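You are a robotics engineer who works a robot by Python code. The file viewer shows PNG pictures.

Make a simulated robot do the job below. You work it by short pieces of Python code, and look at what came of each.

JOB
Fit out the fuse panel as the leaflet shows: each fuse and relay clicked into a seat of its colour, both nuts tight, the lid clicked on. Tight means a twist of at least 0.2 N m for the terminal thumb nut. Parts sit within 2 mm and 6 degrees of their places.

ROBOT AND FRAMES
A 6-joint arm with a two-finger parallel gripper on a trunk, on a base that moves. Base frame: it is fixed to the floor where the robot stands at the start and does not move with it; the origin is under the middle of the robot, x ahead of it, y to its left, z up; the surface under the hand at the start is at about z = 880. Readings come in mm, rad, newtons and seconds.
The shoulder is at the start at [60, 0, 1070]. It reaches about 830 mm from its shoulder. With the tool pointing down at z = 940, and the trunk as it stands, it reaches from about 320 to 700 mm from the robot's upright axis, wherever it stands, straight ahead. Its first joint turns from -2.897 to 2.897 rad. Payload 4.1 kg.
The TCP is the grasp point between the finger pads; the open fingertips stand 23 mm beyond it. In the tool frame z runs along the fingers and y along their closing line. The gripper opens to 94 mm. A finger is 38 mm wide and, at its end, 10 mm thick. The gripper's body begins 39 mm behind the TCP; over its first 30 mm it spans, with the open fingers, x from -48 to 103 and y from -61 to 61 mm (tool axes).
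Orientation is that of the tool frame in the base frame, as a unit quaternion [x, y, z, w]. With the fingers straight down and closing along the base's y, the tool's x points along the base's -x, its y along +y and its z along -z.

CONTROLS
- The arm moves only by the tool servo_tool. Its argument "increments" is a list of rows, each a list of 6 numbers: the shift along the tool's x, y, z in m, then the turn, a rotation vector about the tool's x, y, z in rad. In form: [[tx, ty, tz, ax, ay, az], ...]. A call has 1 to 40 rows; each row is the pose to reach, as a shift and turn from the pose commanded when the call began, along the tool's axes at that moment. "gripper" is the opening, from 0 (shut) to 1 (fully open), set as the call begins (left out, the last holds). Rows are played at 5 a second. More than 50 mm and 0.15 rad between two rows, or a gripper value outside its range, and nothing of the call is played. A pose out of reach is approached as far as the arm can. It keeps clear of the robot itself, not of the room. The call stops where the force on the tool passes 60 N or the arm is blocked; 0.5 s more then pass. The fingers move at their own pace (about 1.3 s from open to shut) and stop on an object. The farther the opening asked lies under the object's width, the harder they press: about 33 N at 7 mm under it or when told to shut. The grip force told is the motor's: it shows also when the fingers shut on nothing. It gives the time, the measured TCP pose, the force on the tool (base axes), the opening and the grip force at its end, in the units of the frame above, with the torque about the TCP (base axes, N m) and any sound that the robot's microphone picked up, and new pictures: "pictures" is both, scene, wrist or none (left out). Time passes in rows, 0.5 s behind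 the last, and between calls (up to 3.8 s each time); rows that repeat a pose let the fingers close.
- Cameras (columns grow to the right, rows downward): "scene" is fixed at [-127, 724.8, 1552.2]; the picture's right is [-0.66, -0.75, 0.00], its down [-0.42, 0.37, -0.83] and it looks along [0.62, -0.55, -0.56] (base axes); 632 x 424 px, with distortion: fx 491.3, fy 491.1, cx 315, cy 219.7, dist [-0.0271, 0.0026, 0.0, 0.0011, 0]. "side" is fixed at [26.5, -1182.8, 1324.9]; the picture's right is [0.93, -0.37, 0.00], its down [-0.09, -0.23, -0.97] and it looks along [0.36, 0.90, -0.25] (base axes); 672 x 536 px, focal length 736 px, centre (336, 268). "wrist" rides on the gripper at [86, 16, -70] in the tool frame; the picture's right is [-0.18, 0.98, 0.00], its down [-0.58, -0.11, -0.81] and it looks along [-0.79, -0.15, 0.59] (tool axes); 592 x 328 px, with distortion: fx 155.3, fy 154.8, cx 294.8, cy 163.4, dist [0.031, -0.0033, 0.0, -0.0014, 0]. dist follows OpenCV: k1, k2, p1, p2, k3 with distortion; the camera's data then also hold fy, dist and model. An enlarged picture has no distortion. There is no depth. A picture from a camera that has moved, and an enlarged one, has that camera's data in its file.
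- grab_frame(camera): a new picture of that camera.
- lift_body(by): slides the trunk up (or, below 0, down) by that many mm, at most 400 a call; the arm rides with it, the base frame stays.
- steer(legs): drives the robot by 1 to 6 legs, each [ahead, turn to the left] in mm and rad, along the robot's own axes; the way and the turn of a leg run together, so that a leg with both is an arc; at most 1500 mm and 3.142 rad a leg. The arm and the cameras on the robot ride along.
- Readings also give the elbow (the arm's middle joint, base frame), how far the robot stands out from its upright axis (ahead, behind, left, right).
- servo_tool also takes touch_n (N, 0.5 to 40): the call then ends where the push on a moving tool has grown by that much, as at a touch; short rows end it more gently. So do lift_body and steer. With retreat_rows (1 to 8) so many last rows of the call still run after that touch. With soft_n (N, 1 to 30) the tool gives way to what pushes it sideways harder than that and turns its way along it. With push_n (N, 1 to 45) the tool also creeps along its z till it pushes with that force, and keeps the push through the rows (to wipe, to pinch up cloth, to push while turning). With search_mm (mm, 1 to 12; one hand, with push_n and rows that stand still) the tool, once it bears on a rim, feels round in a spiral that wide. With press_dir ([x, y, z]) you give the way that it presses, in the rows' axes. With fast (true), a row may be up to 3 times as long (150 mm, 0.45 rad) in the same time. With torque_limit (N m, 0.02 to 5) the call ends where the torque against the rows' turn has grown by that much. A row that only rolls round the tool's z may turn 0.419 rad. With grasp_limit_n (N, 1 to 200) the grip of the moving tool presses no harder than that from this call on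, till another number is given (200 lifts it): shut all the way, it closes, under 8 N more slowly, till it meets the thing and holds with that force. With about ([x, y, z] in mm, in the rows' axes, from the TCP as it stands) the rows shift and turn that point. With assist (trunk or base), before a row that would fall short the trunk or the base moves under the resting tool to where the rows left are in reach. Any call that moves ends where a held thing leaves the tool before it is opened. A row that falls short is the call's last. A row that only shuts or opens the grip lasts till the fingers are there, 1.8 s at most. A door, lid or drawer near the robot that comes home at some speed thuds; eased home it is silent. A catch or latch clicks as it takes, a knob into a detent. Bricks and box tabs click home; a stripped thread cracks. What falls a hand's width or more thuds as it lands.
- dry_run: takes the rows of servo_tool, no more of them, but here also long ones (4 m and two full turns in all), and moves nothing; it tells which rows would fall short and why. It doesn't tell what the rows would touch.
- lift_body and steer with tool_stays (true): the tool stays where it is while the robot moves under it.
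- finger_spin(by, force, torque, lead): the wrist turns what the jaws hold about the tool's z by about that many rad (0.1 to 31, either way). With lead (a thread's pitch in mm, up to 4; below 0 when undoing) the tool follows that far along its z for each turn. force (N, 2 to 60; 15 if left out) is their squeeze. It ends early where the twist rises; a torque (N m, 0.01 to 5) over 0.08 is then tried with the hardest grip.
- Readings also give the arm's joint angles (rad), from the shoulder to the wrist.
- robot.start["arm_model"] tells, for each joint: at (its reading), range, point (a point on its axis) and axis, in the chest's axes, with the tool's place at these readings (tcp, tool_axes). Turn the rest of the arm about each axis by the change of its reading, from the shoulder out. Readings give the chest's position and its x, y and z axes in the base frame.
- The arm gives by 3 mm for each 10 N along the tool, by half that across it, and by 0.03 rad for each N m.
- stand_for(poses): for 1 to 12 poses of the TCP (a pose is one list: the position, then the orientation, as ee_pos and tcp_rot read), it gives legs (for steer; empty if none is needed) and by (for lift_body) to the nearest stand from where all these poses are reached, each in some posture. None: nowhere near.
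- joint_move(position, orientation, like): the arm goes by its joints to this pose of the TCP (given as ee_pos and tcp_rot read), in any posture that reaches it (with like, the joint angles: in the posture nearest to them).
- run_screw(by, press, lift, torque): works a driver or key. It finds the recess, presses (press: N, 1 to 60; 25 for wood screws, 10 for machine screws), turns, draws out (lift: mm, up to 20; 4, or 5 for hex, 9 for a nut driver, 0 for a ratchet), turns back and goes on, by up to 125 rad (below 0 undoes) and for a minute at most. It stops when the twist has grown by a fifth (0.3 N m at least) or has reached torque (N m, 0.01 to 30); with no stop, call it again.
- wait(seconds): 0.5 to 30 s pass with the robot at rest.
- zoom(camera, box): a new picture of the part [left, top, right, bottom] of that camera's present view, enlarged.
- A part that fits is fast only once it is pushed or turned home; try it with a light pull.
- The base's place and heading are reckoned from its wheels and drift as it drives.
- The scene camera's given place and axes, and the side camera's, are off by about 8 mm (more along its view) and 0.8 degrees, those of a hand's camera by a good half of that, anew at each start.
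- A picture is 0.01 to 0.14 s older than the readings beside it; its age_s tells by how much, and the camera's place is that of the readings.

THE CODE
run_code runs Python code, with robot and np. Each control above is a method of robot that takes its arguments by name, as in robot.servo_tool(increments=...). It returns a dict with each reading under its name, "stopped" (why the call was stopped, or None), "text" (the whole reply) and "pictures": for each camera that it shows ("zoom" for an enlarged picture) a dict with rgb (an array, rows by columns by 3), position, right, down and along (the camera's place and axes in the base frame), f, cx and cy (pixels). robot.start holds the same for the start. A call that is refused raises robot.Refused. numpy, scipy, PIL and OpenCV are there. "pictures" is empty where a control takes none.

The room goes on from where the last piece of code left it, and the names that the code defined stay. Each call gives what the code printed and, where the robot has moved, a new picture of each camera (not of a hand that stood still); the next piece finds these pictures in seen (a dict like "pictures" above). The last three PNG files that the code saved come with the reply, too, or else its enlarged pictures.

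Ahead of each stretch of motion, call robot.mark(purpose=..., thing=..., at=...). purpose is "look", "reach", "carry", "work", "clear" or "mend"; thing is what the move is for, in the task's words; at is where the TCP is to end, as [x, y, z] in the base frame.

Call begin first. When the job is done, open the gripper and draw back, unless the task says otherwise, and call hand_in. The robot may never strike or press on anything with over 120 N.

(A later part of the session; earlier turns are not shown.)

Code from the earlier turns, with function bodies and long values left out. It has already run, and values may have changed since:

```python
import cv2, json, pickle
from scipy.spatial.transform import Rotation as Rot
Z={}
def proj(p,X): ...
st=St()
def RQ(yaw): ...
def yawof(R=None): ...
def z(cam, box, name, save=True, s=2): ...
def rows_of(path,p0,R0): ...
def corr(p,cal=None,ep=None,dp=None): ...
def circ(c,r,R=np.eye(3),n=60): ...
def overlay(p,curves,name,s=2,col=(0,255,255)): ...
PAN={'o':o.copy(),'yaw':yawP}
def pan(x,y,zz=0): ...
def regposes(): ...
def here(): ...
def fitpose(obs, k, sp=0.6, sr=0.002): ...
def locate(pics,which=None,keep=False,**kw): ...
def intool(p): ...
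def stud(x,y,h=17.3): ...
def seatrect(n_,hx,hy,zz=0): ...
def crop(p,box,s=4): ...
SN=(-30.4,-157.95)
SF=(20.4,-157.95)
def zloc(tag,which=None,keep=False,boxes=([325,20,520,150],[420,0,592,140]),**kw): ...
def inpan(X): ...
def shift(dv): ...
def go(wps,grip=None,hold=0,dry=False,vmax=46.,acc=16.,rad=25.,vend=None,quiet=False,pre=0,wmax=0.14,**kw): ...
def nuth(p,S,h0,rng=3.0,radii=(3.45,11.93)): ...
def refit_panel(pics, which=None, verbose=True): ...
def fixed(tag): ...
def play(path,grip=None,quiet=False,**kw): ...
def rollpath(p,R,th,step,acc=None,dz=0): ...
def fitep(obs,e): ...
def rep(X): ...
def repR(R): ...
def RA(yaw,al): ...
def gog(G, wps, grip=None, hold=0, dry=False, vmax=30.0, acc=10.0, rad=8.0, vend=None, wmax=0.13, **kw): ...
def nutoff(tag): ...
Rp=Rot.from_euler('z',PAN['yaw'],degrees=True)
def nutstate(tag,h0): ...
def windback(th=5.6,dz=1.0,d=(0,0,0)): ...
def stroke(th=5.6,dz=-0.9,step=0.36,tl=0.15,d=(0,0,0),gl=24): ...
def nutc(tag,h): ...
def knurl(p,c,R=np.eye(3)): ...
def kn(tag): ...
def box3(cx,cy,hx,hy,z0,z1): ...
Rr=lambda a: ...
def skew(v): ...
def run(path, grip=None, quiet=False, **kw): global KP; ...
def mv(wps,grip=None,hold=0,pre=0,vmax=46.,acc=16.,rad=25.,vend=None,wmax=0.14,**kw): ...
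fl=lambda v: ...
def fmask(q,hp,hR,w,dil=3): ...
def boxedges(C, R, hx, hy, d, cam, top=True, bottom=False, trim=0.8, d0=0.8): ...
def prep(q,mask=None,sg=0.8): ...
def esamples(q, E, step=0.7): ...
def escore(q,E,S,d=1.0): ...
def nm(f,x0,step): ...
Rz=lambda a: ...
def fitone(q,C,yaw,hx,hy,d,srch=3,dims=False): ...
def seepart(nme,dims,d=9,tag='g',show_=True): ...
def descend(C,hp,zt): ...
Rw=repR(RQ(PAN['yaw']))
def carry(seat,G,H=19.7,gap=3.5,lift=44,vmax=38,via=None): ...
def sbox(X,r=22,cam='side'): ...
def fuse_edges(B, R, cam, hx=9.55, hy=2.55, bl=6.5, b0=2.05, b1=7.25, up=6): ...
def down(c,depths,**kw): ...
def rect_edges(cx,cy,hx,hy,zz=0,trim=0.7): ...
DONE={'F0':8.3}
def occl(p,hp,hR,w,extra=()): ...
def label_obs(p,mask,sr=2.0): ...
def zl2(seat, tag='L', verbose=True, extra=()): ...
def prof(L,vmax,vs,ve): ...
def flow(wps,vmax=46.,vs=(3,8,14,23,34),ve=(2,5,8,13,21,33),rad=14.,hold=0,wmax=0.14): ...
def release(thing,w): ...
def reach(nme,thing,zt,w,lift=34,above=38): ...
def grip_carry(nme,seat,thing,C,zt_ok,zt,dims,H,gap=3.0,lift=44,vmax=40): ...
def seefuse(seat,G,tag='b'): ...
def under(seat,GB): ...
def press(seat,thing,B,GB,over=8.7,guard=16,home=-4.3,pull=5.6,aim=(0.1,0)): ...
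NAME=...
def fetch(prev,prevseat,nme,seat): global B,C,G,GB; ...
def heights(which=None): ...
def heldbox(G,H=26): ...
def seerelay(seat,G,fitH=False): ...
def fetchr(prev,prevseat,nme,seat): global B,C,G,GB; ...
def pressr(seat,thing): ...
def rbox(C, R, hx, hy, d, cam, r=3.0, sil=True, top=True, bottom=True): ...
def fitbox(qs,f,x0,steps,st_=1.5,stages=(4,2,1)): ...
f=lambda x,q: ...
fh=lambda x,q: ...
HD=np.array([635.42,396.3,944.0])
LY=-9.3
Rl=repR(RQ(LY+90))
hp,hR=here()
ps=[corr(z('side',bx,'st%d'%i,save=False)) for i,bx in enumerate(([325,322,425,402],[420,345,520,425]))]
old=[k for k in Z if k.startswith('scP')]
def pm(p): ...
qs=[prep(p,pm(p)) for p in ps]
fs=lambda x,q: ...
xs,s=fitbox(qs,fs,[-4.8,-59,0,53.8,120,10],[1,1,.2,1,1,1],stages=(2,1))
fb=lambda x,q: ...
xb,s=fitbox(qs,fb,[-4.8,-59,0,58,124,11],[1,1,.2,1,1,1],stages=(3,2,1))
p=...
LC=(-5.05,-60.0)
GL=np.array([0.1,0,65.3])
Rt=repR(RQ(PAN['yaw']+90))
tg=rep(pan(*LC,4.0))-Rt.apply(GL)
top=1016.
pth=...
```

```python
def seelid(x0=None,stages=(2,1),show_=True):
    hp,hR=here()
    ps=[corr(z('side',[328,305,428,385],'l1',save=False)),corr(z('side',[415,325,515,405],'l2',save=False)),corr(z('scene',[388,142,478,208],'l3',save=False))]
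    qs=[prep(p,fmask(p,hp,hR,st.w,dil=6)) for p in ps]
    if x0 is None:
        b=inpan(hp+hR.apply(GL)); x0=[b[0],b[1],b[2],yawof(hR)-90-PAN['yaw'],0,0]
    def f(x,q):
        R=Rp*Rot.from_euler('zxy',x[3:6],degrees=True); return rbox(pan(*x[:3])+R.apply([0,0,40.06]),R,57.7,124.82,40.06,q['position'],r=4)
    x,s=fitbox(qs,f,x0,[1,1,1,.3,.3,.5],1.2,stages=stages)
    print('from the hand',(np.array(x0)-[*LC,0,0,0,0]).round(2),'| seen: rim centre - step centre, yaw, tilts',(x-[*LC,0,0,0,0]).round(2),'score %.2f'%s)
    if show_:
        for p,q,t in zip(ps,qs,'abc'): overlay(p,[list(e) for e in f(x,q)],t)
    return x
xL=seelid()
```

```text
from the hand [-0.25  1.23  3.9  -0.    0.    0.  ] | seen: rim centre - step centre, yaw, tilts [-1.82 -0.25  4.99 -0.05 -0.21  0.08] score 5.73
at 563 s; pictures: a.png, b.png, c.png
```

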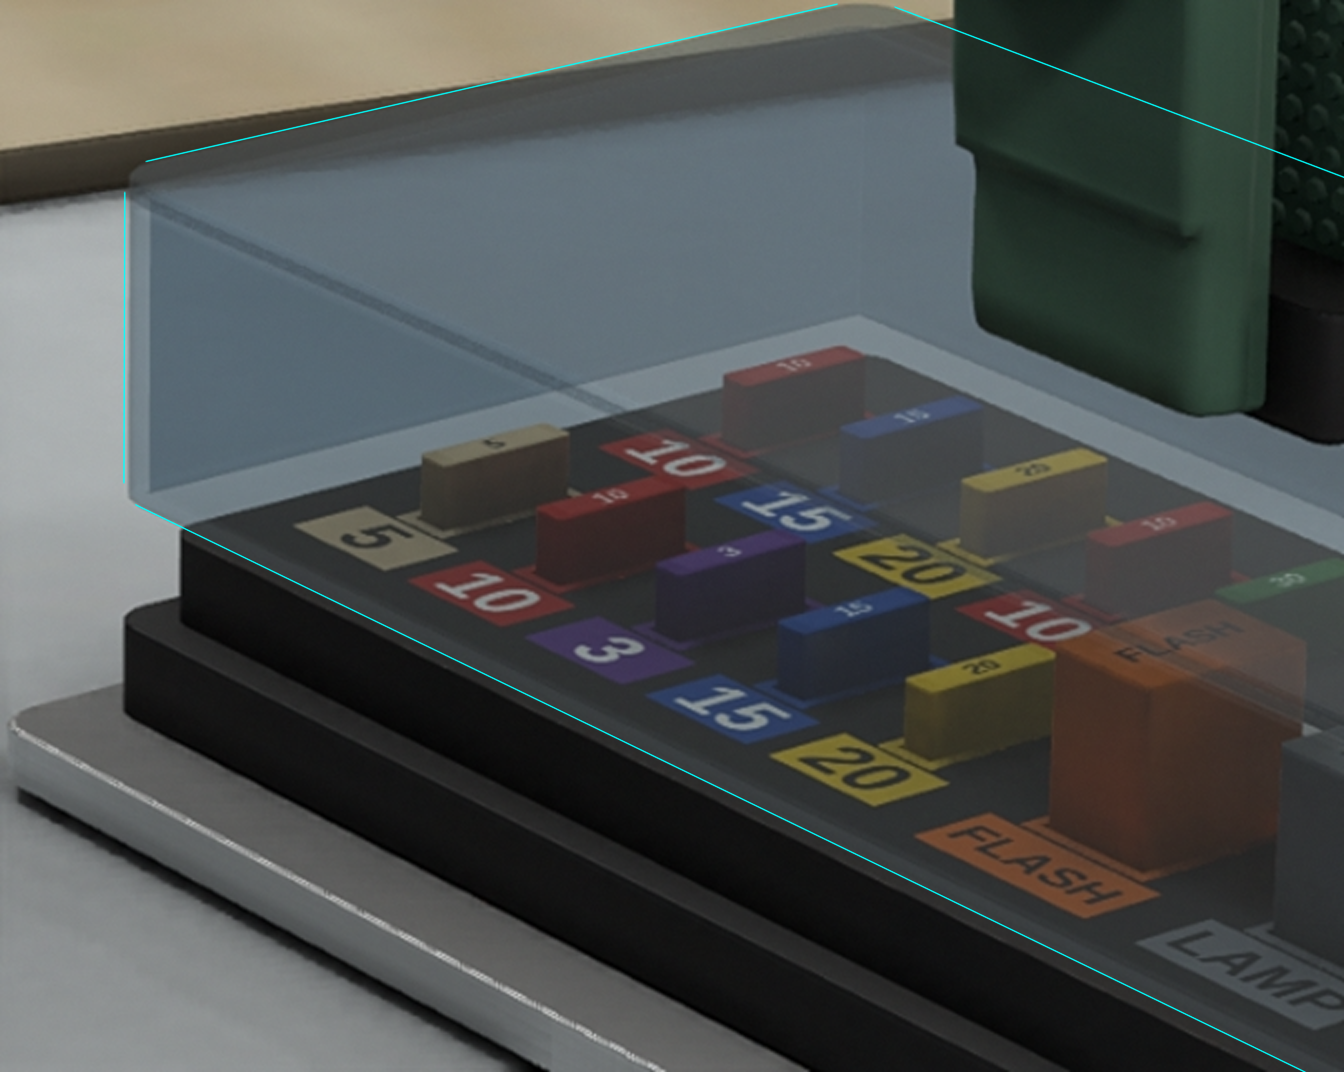

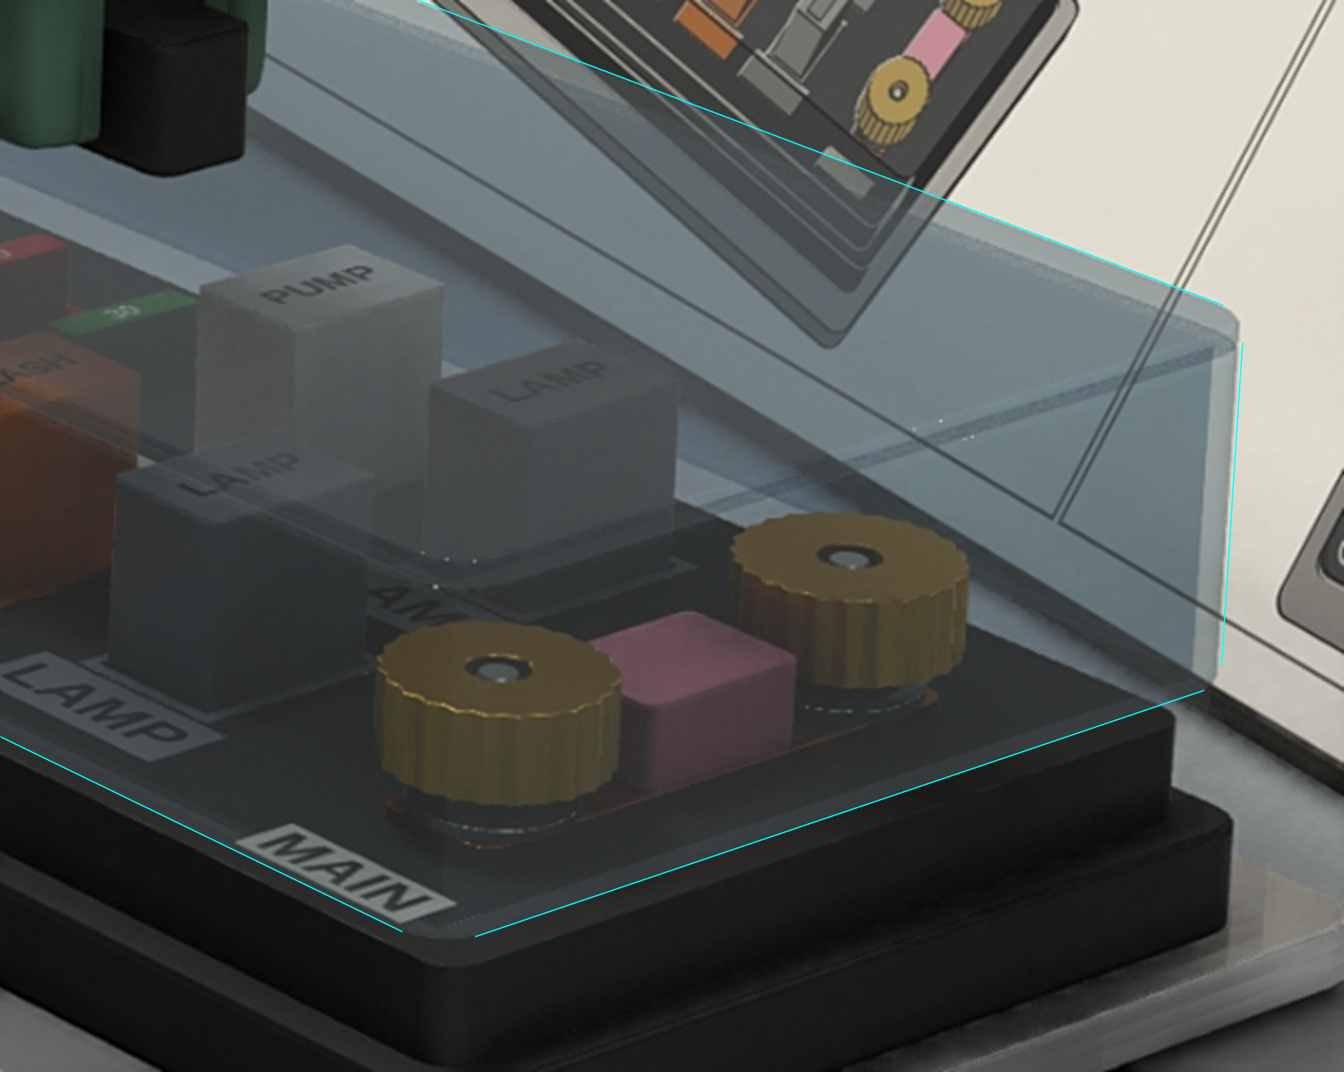

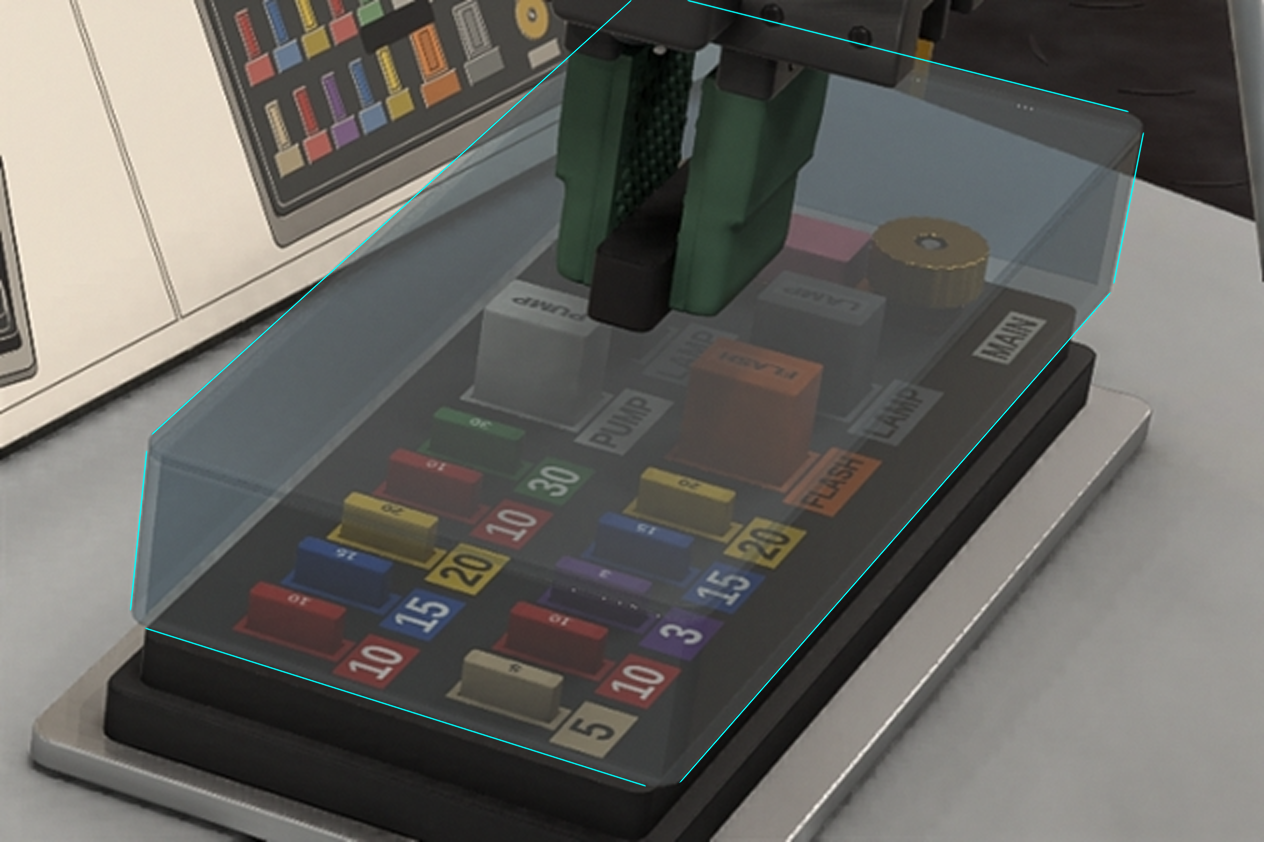

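```python
c=shift(Rp.apply([-5.15-xL[0],-60.05-xL[1],0]))
robot.mark(purpose='carry',thing='lid',at=fl(st.p+(c-st.cp)-[0,0,16]))
down(c,[0.6,1.8,3.2,4.6,6.2,8.2,10.4,12.4,14,15],touch_n=6)
xL=seelid([-5.15,-60.05,5-(981.0-st.p[2]),0,0,0])
```

```text
t 565.0 p [523.6, -270.6, 969.1] yaw 104.38 tilt [-0.18  0.14] F [-0.5, 0.6, -0.3] T [0.07, -0.01, -0.01] w 13.6 gf 32.8 stop None {"joints allow a turn about the tool's z of": [5.411, -0.349]}
   meas-cmd [0.47 0.86 2.78] [ 0.13  0.17 -0.06] q6 -2.538
from the hand [-0.1  -0.05 -6.9   0.    0.    0.  ] | seen: rim centre - step centre, yaw, tilts [-1.3   0.42 -7.05  0.28  0.08  0.64] score 3.94
at 565 s; pictures: scene, wrist, side, a.png, b.png, c.png
```

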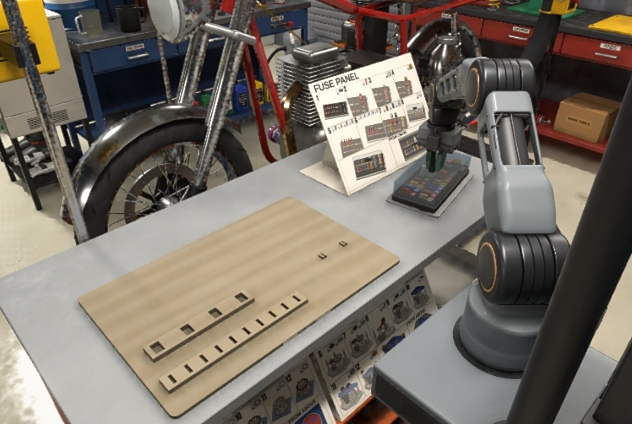

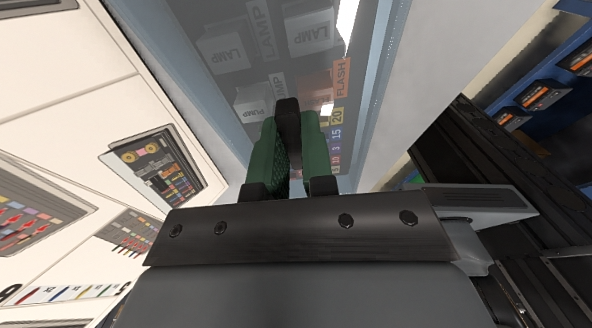

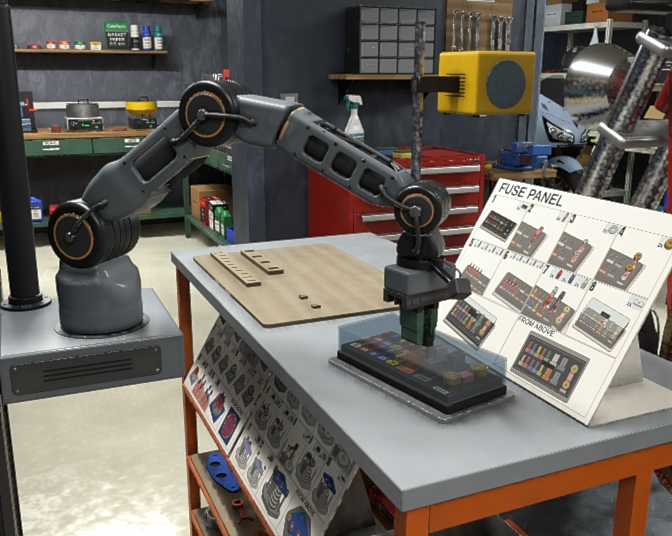

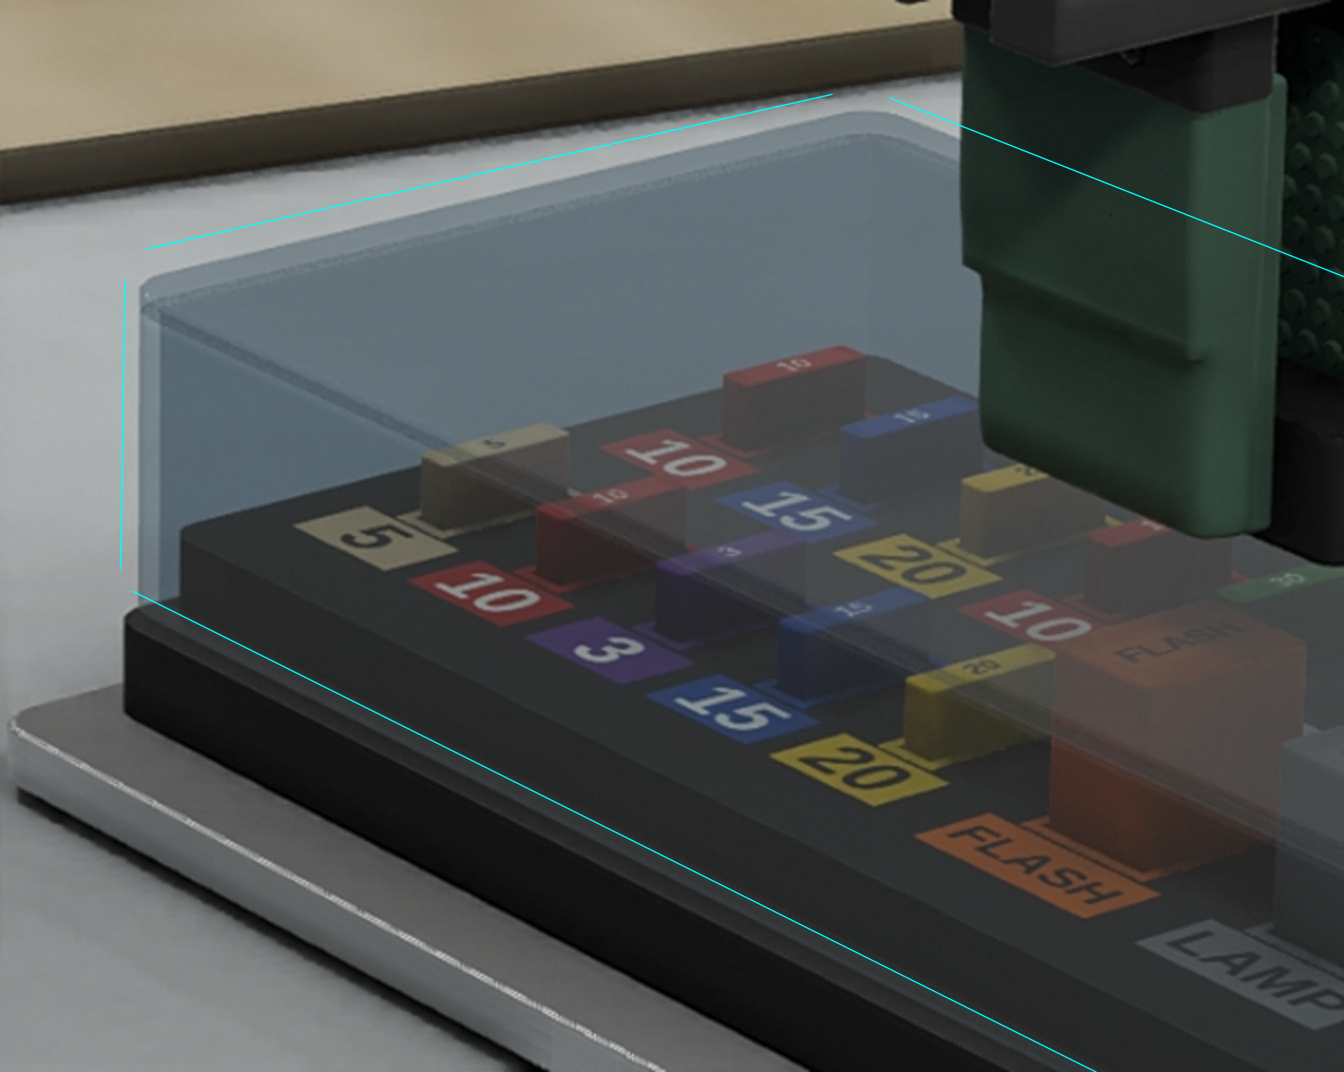

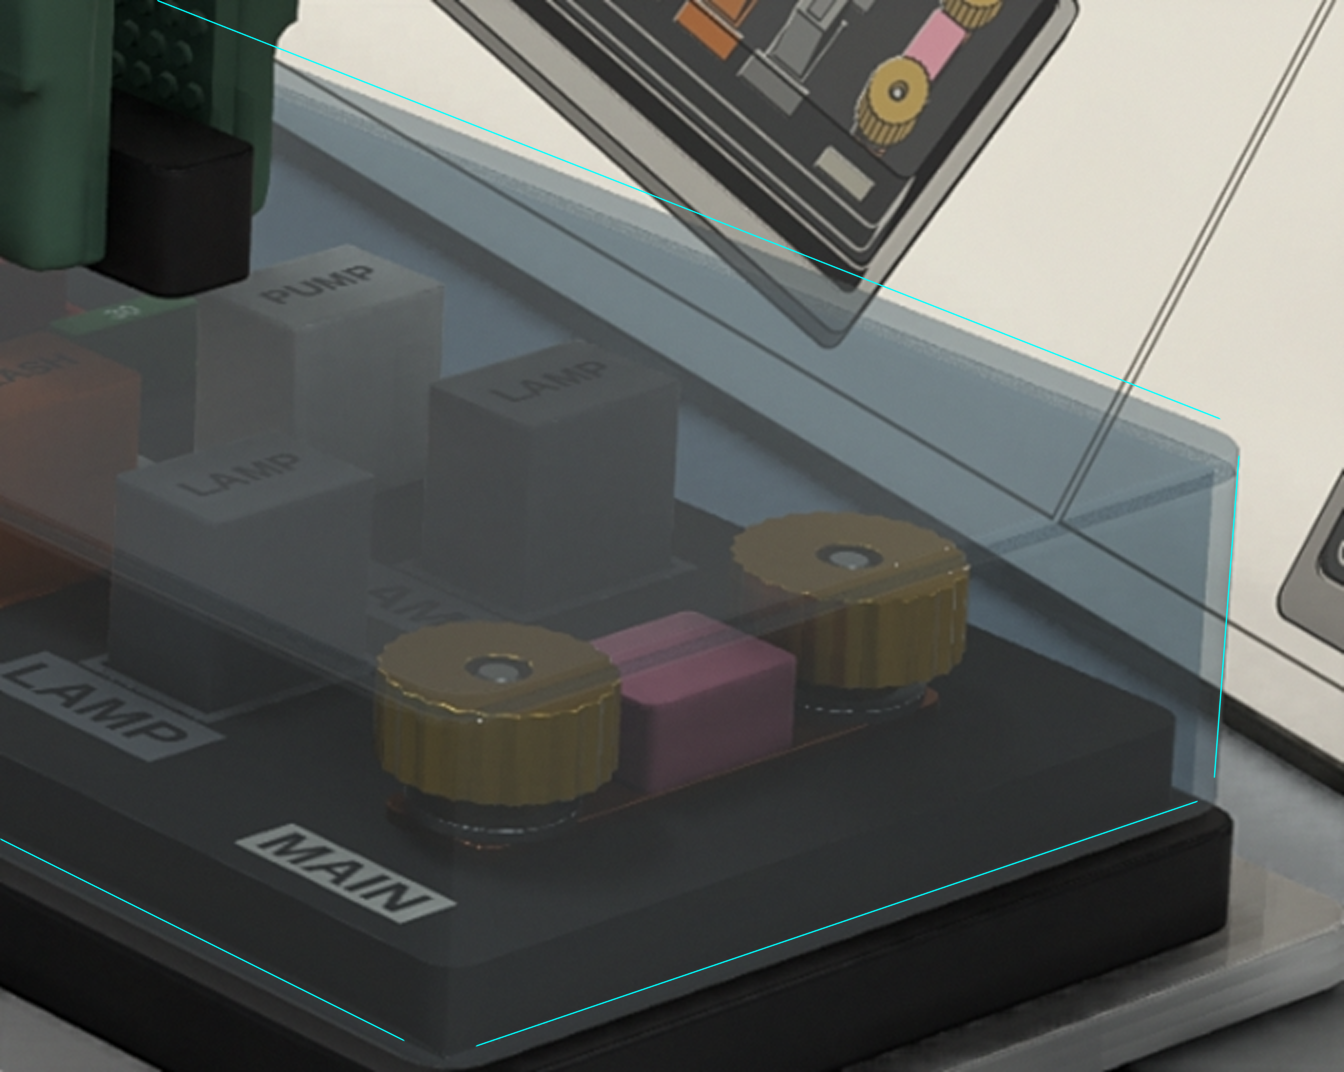

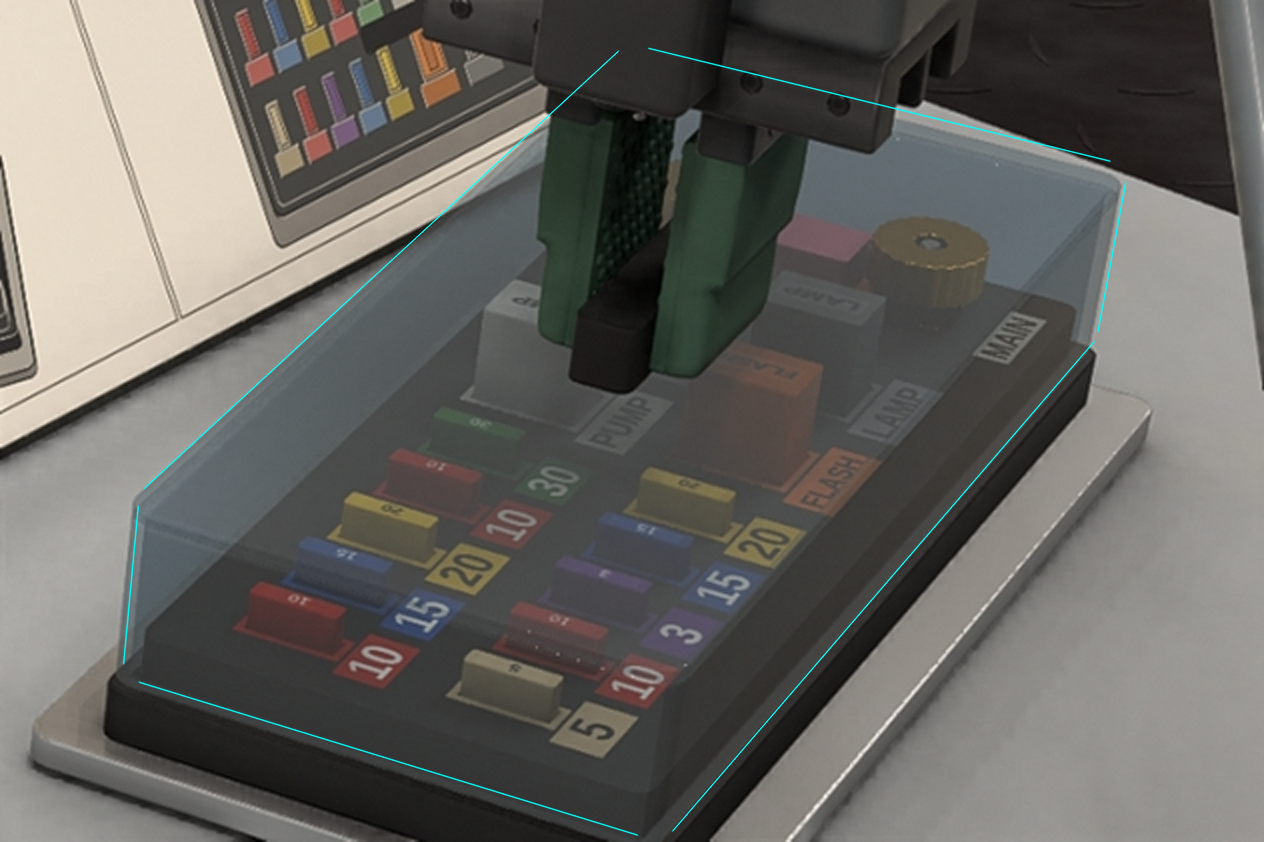

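```python
xL=seelid([-5.15,-60.05,-9.3,0,0,0],stages=(4,2,1),show_=False)
if abs(xL[0]+5.15)<1 and abs(xL[1]+60.05)<1 and xL[2]<-7:
    robot.mark(purpose='work',thing='lid',at=fl(st.p-[0,0,2]))
    r=down(st.cp.copy(),[1.2,2.6,4,5.4,6.8,8.2,9.6],touch_n=22); print(r['text'])
    xL=seelid([-5.15,-60.05,-10.6,0,0,0],stages=(4,2,1))
```

```text
from the hand [-0.1  -0.05 -9.3   0.    0.    0.  ] | seen: rim centre - step centre, yaw, tilts [ 0.07  0.08 -9.53 -0.07 -0.19  0.1 ] score 5.74
t 566.7 p [523.7, -270.8, 968.7] yaw 104.38 tilt [-0.11  0.23] F [-0.2, 0.3, 18.3] T [0.27, 0.21, 0.01] w 13.6 gf 32.8 stop None {"joints allow a turn about the tool's z of": [5.411, -0.349]}
   meas-cmd [ 0.44  0.44 11.19] [ 0.24  0.09 -0.06] q6 -2.539
time_s: 566.7
ee_pos: [523.7, -270.8, 968.7]
tcp_rot: [0.79, -0.613, -0.002, -0.001]
wrist_force: [-0.2, 0.3, 18.3]
torque: [0.27, 0.21, 0.01]
grip_width: 13.6
gripper_force: 32.8
joint angles: [0.745, 0.782, 0.0, 1.265, 0.002, 1.098, -2.539]
elbow: [285.7, -68.7, 1265.2]
joints allow a turn about the tool's z of: [5.411, -0.349]
trunk travel left (down, up): [-500.0, 90.0]
robot x, y, heading: [42.4, 95.7, 0.031]
stands out: [525.0, 259.0, 277.0, 496.0]
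chest position: [40.2, 93.7, 1071.4]
chest axes: [[0.9995, 0.0311, 0.001], [-0.0311, 0.9995, -0.0007], [-0.001, 0.0007, 1.0]]
from the hand [ -0.1   -0.05 -10.6    0.     0.     0.  ] | seen: rim centre - step centre, yaw, tilts [ 0.33 -0.07 -9.97 -0.06 -0.09  0.  ] score 5.68
at 567 s; pictures: scene, wrist, side, a.png, b.png, c.png
```

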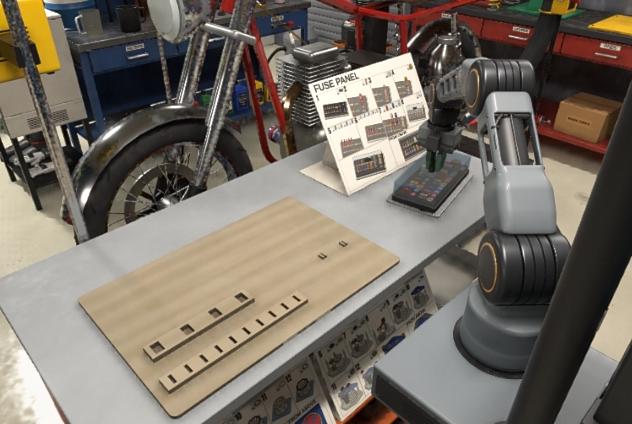

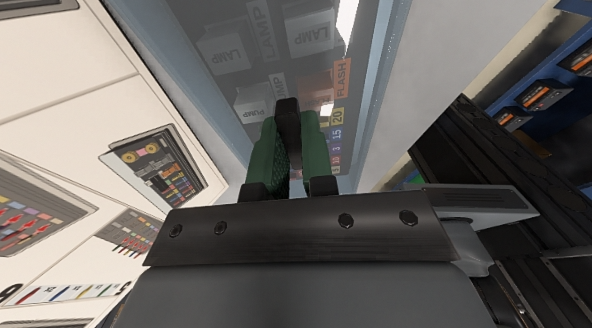

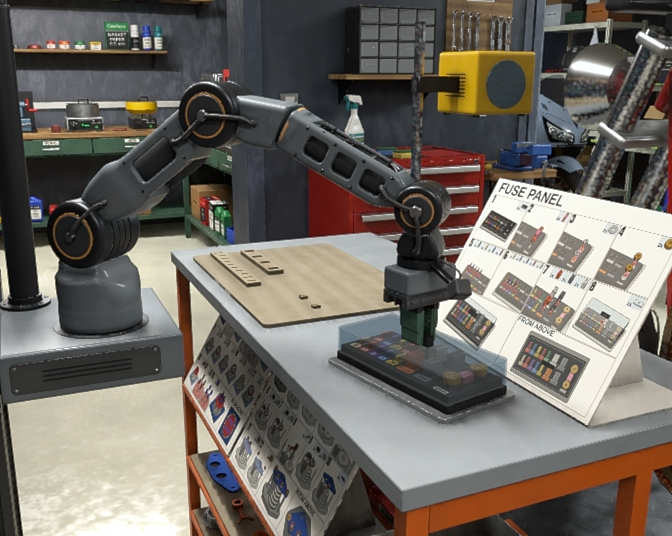

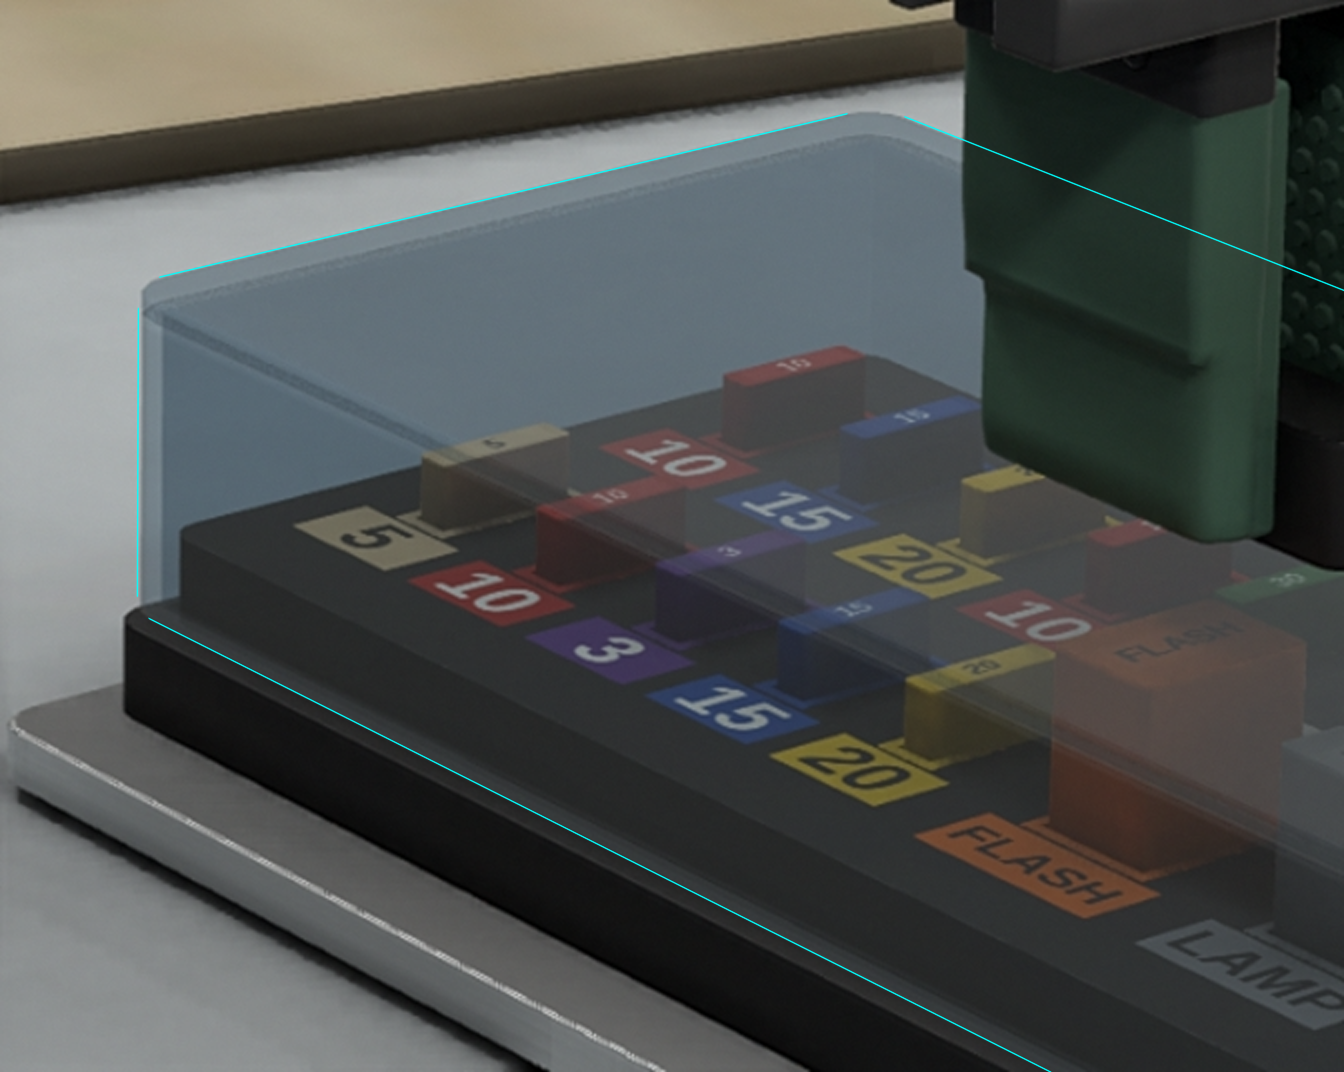

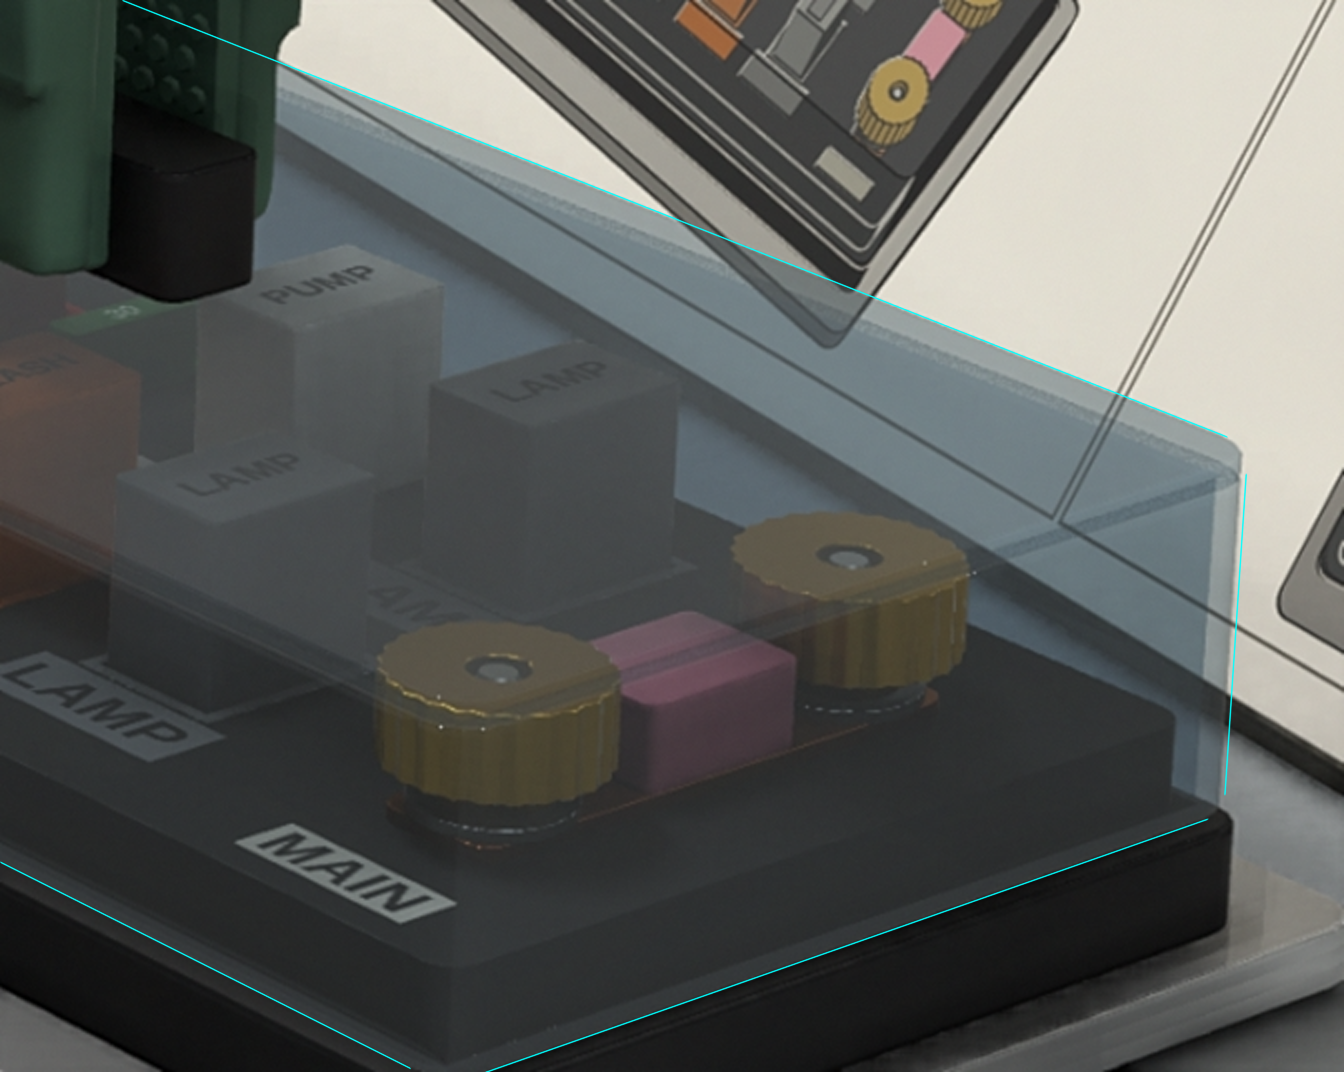

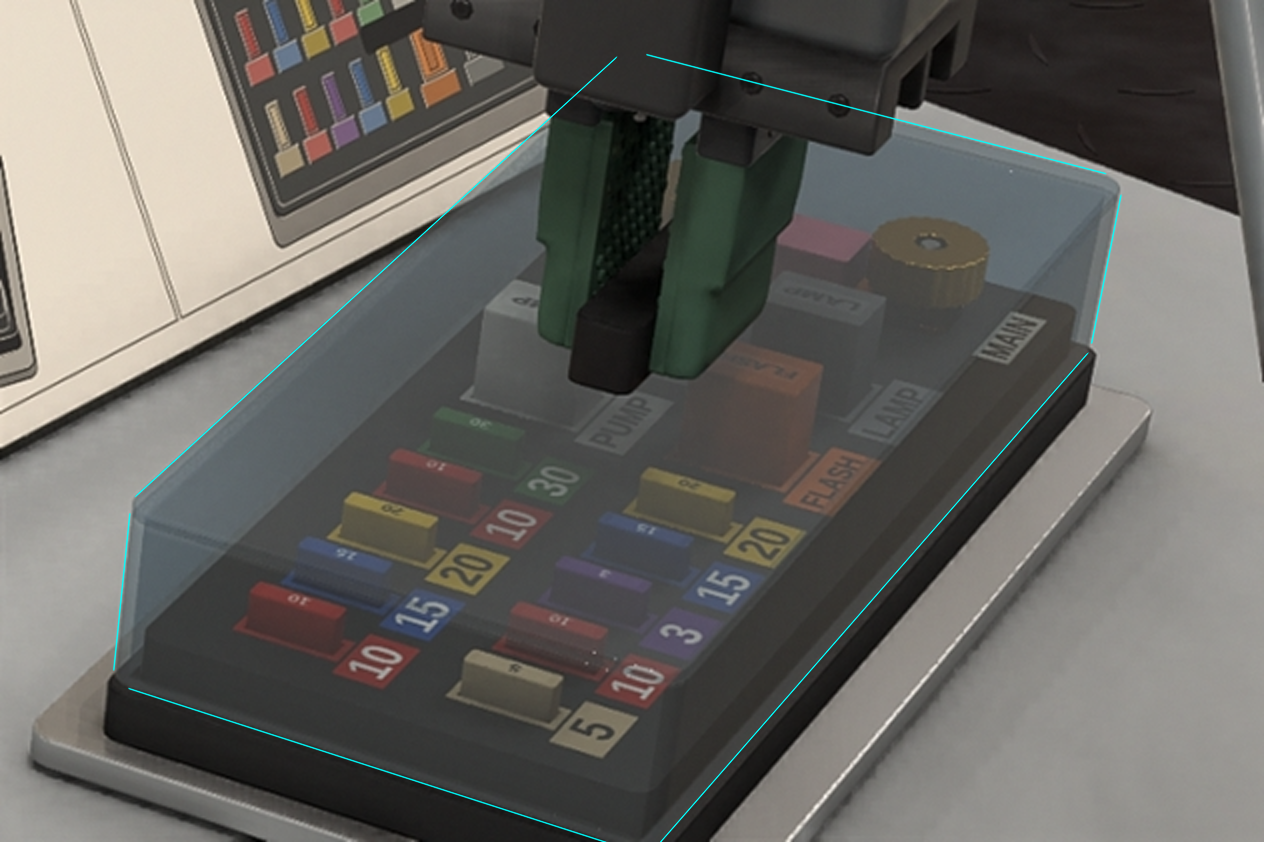

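```python
r=down(st.cp.copy(),[1.4,2.8,4.2,5.6,7,8],touch_n=17); print(r['text'])
xL=seelid([-5.15,-60.05,-10.6,0,0,0],stages=(4,2,1))
```

```text
t 568.1 p [521.2, -272.9, 965.7] yaw 104.38 tilt [0.16 0.02] F [-2.9, -0.3, 29.9] T [0.34, 0.23, 0.01] w 13.7 gf 33.2 stop None {"joints allow a turn about the tool's z of": [5.411, -0.349], 'heard': 'snap'}
   meas-cmd [-2.06 -1.66 16.19] [ 0.03 -0.18 -0.06] q6 -2.539
time_s: 568.1
ee_pos: [521.2, -272.9, 965.7]
tcp_rot: [0.79, -0.613, 0.001, -0.001]
wrist_force: [-2.9, -0.3, 29.9]
torque: [0.34, 0.23, 0.01]
grip_width: 13.7
gripper_force: 33.2
joint angles: [0.747, 0.787, 0.0, 1.264, 0.002, 1.093, -2.539]
elbow: [285.2, -69.2, 1265.4]
joints allow a turn about the tool's z of: [5.411, -0.349]
trunk travel left (down, up): [-500.0, 90.0]
robot x, y, heading: [42.4, 95.7, 0.031]
stands out: [525.0, 259.0, 278.0, 496.0]
chest position: [38.6, 94.4, 1070.5]
chest axes: [[0.9995, 0.0309, 0.0019], [-0.0309, 0.9995, -0.0013], [-0.002, 0.0012, 1.0]]
heard: snap
from the hand [ -0.1   -0.05 -10.6    0.     0.     0.  ] | seen: rim centre - step centre, yaw, tilts [ -0.4    0.03 -11.17   0.06   0.02  -0.56] score 5.52
at 568 s; pictures: scene, wrist, side, a.png, b.png, c.png
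```

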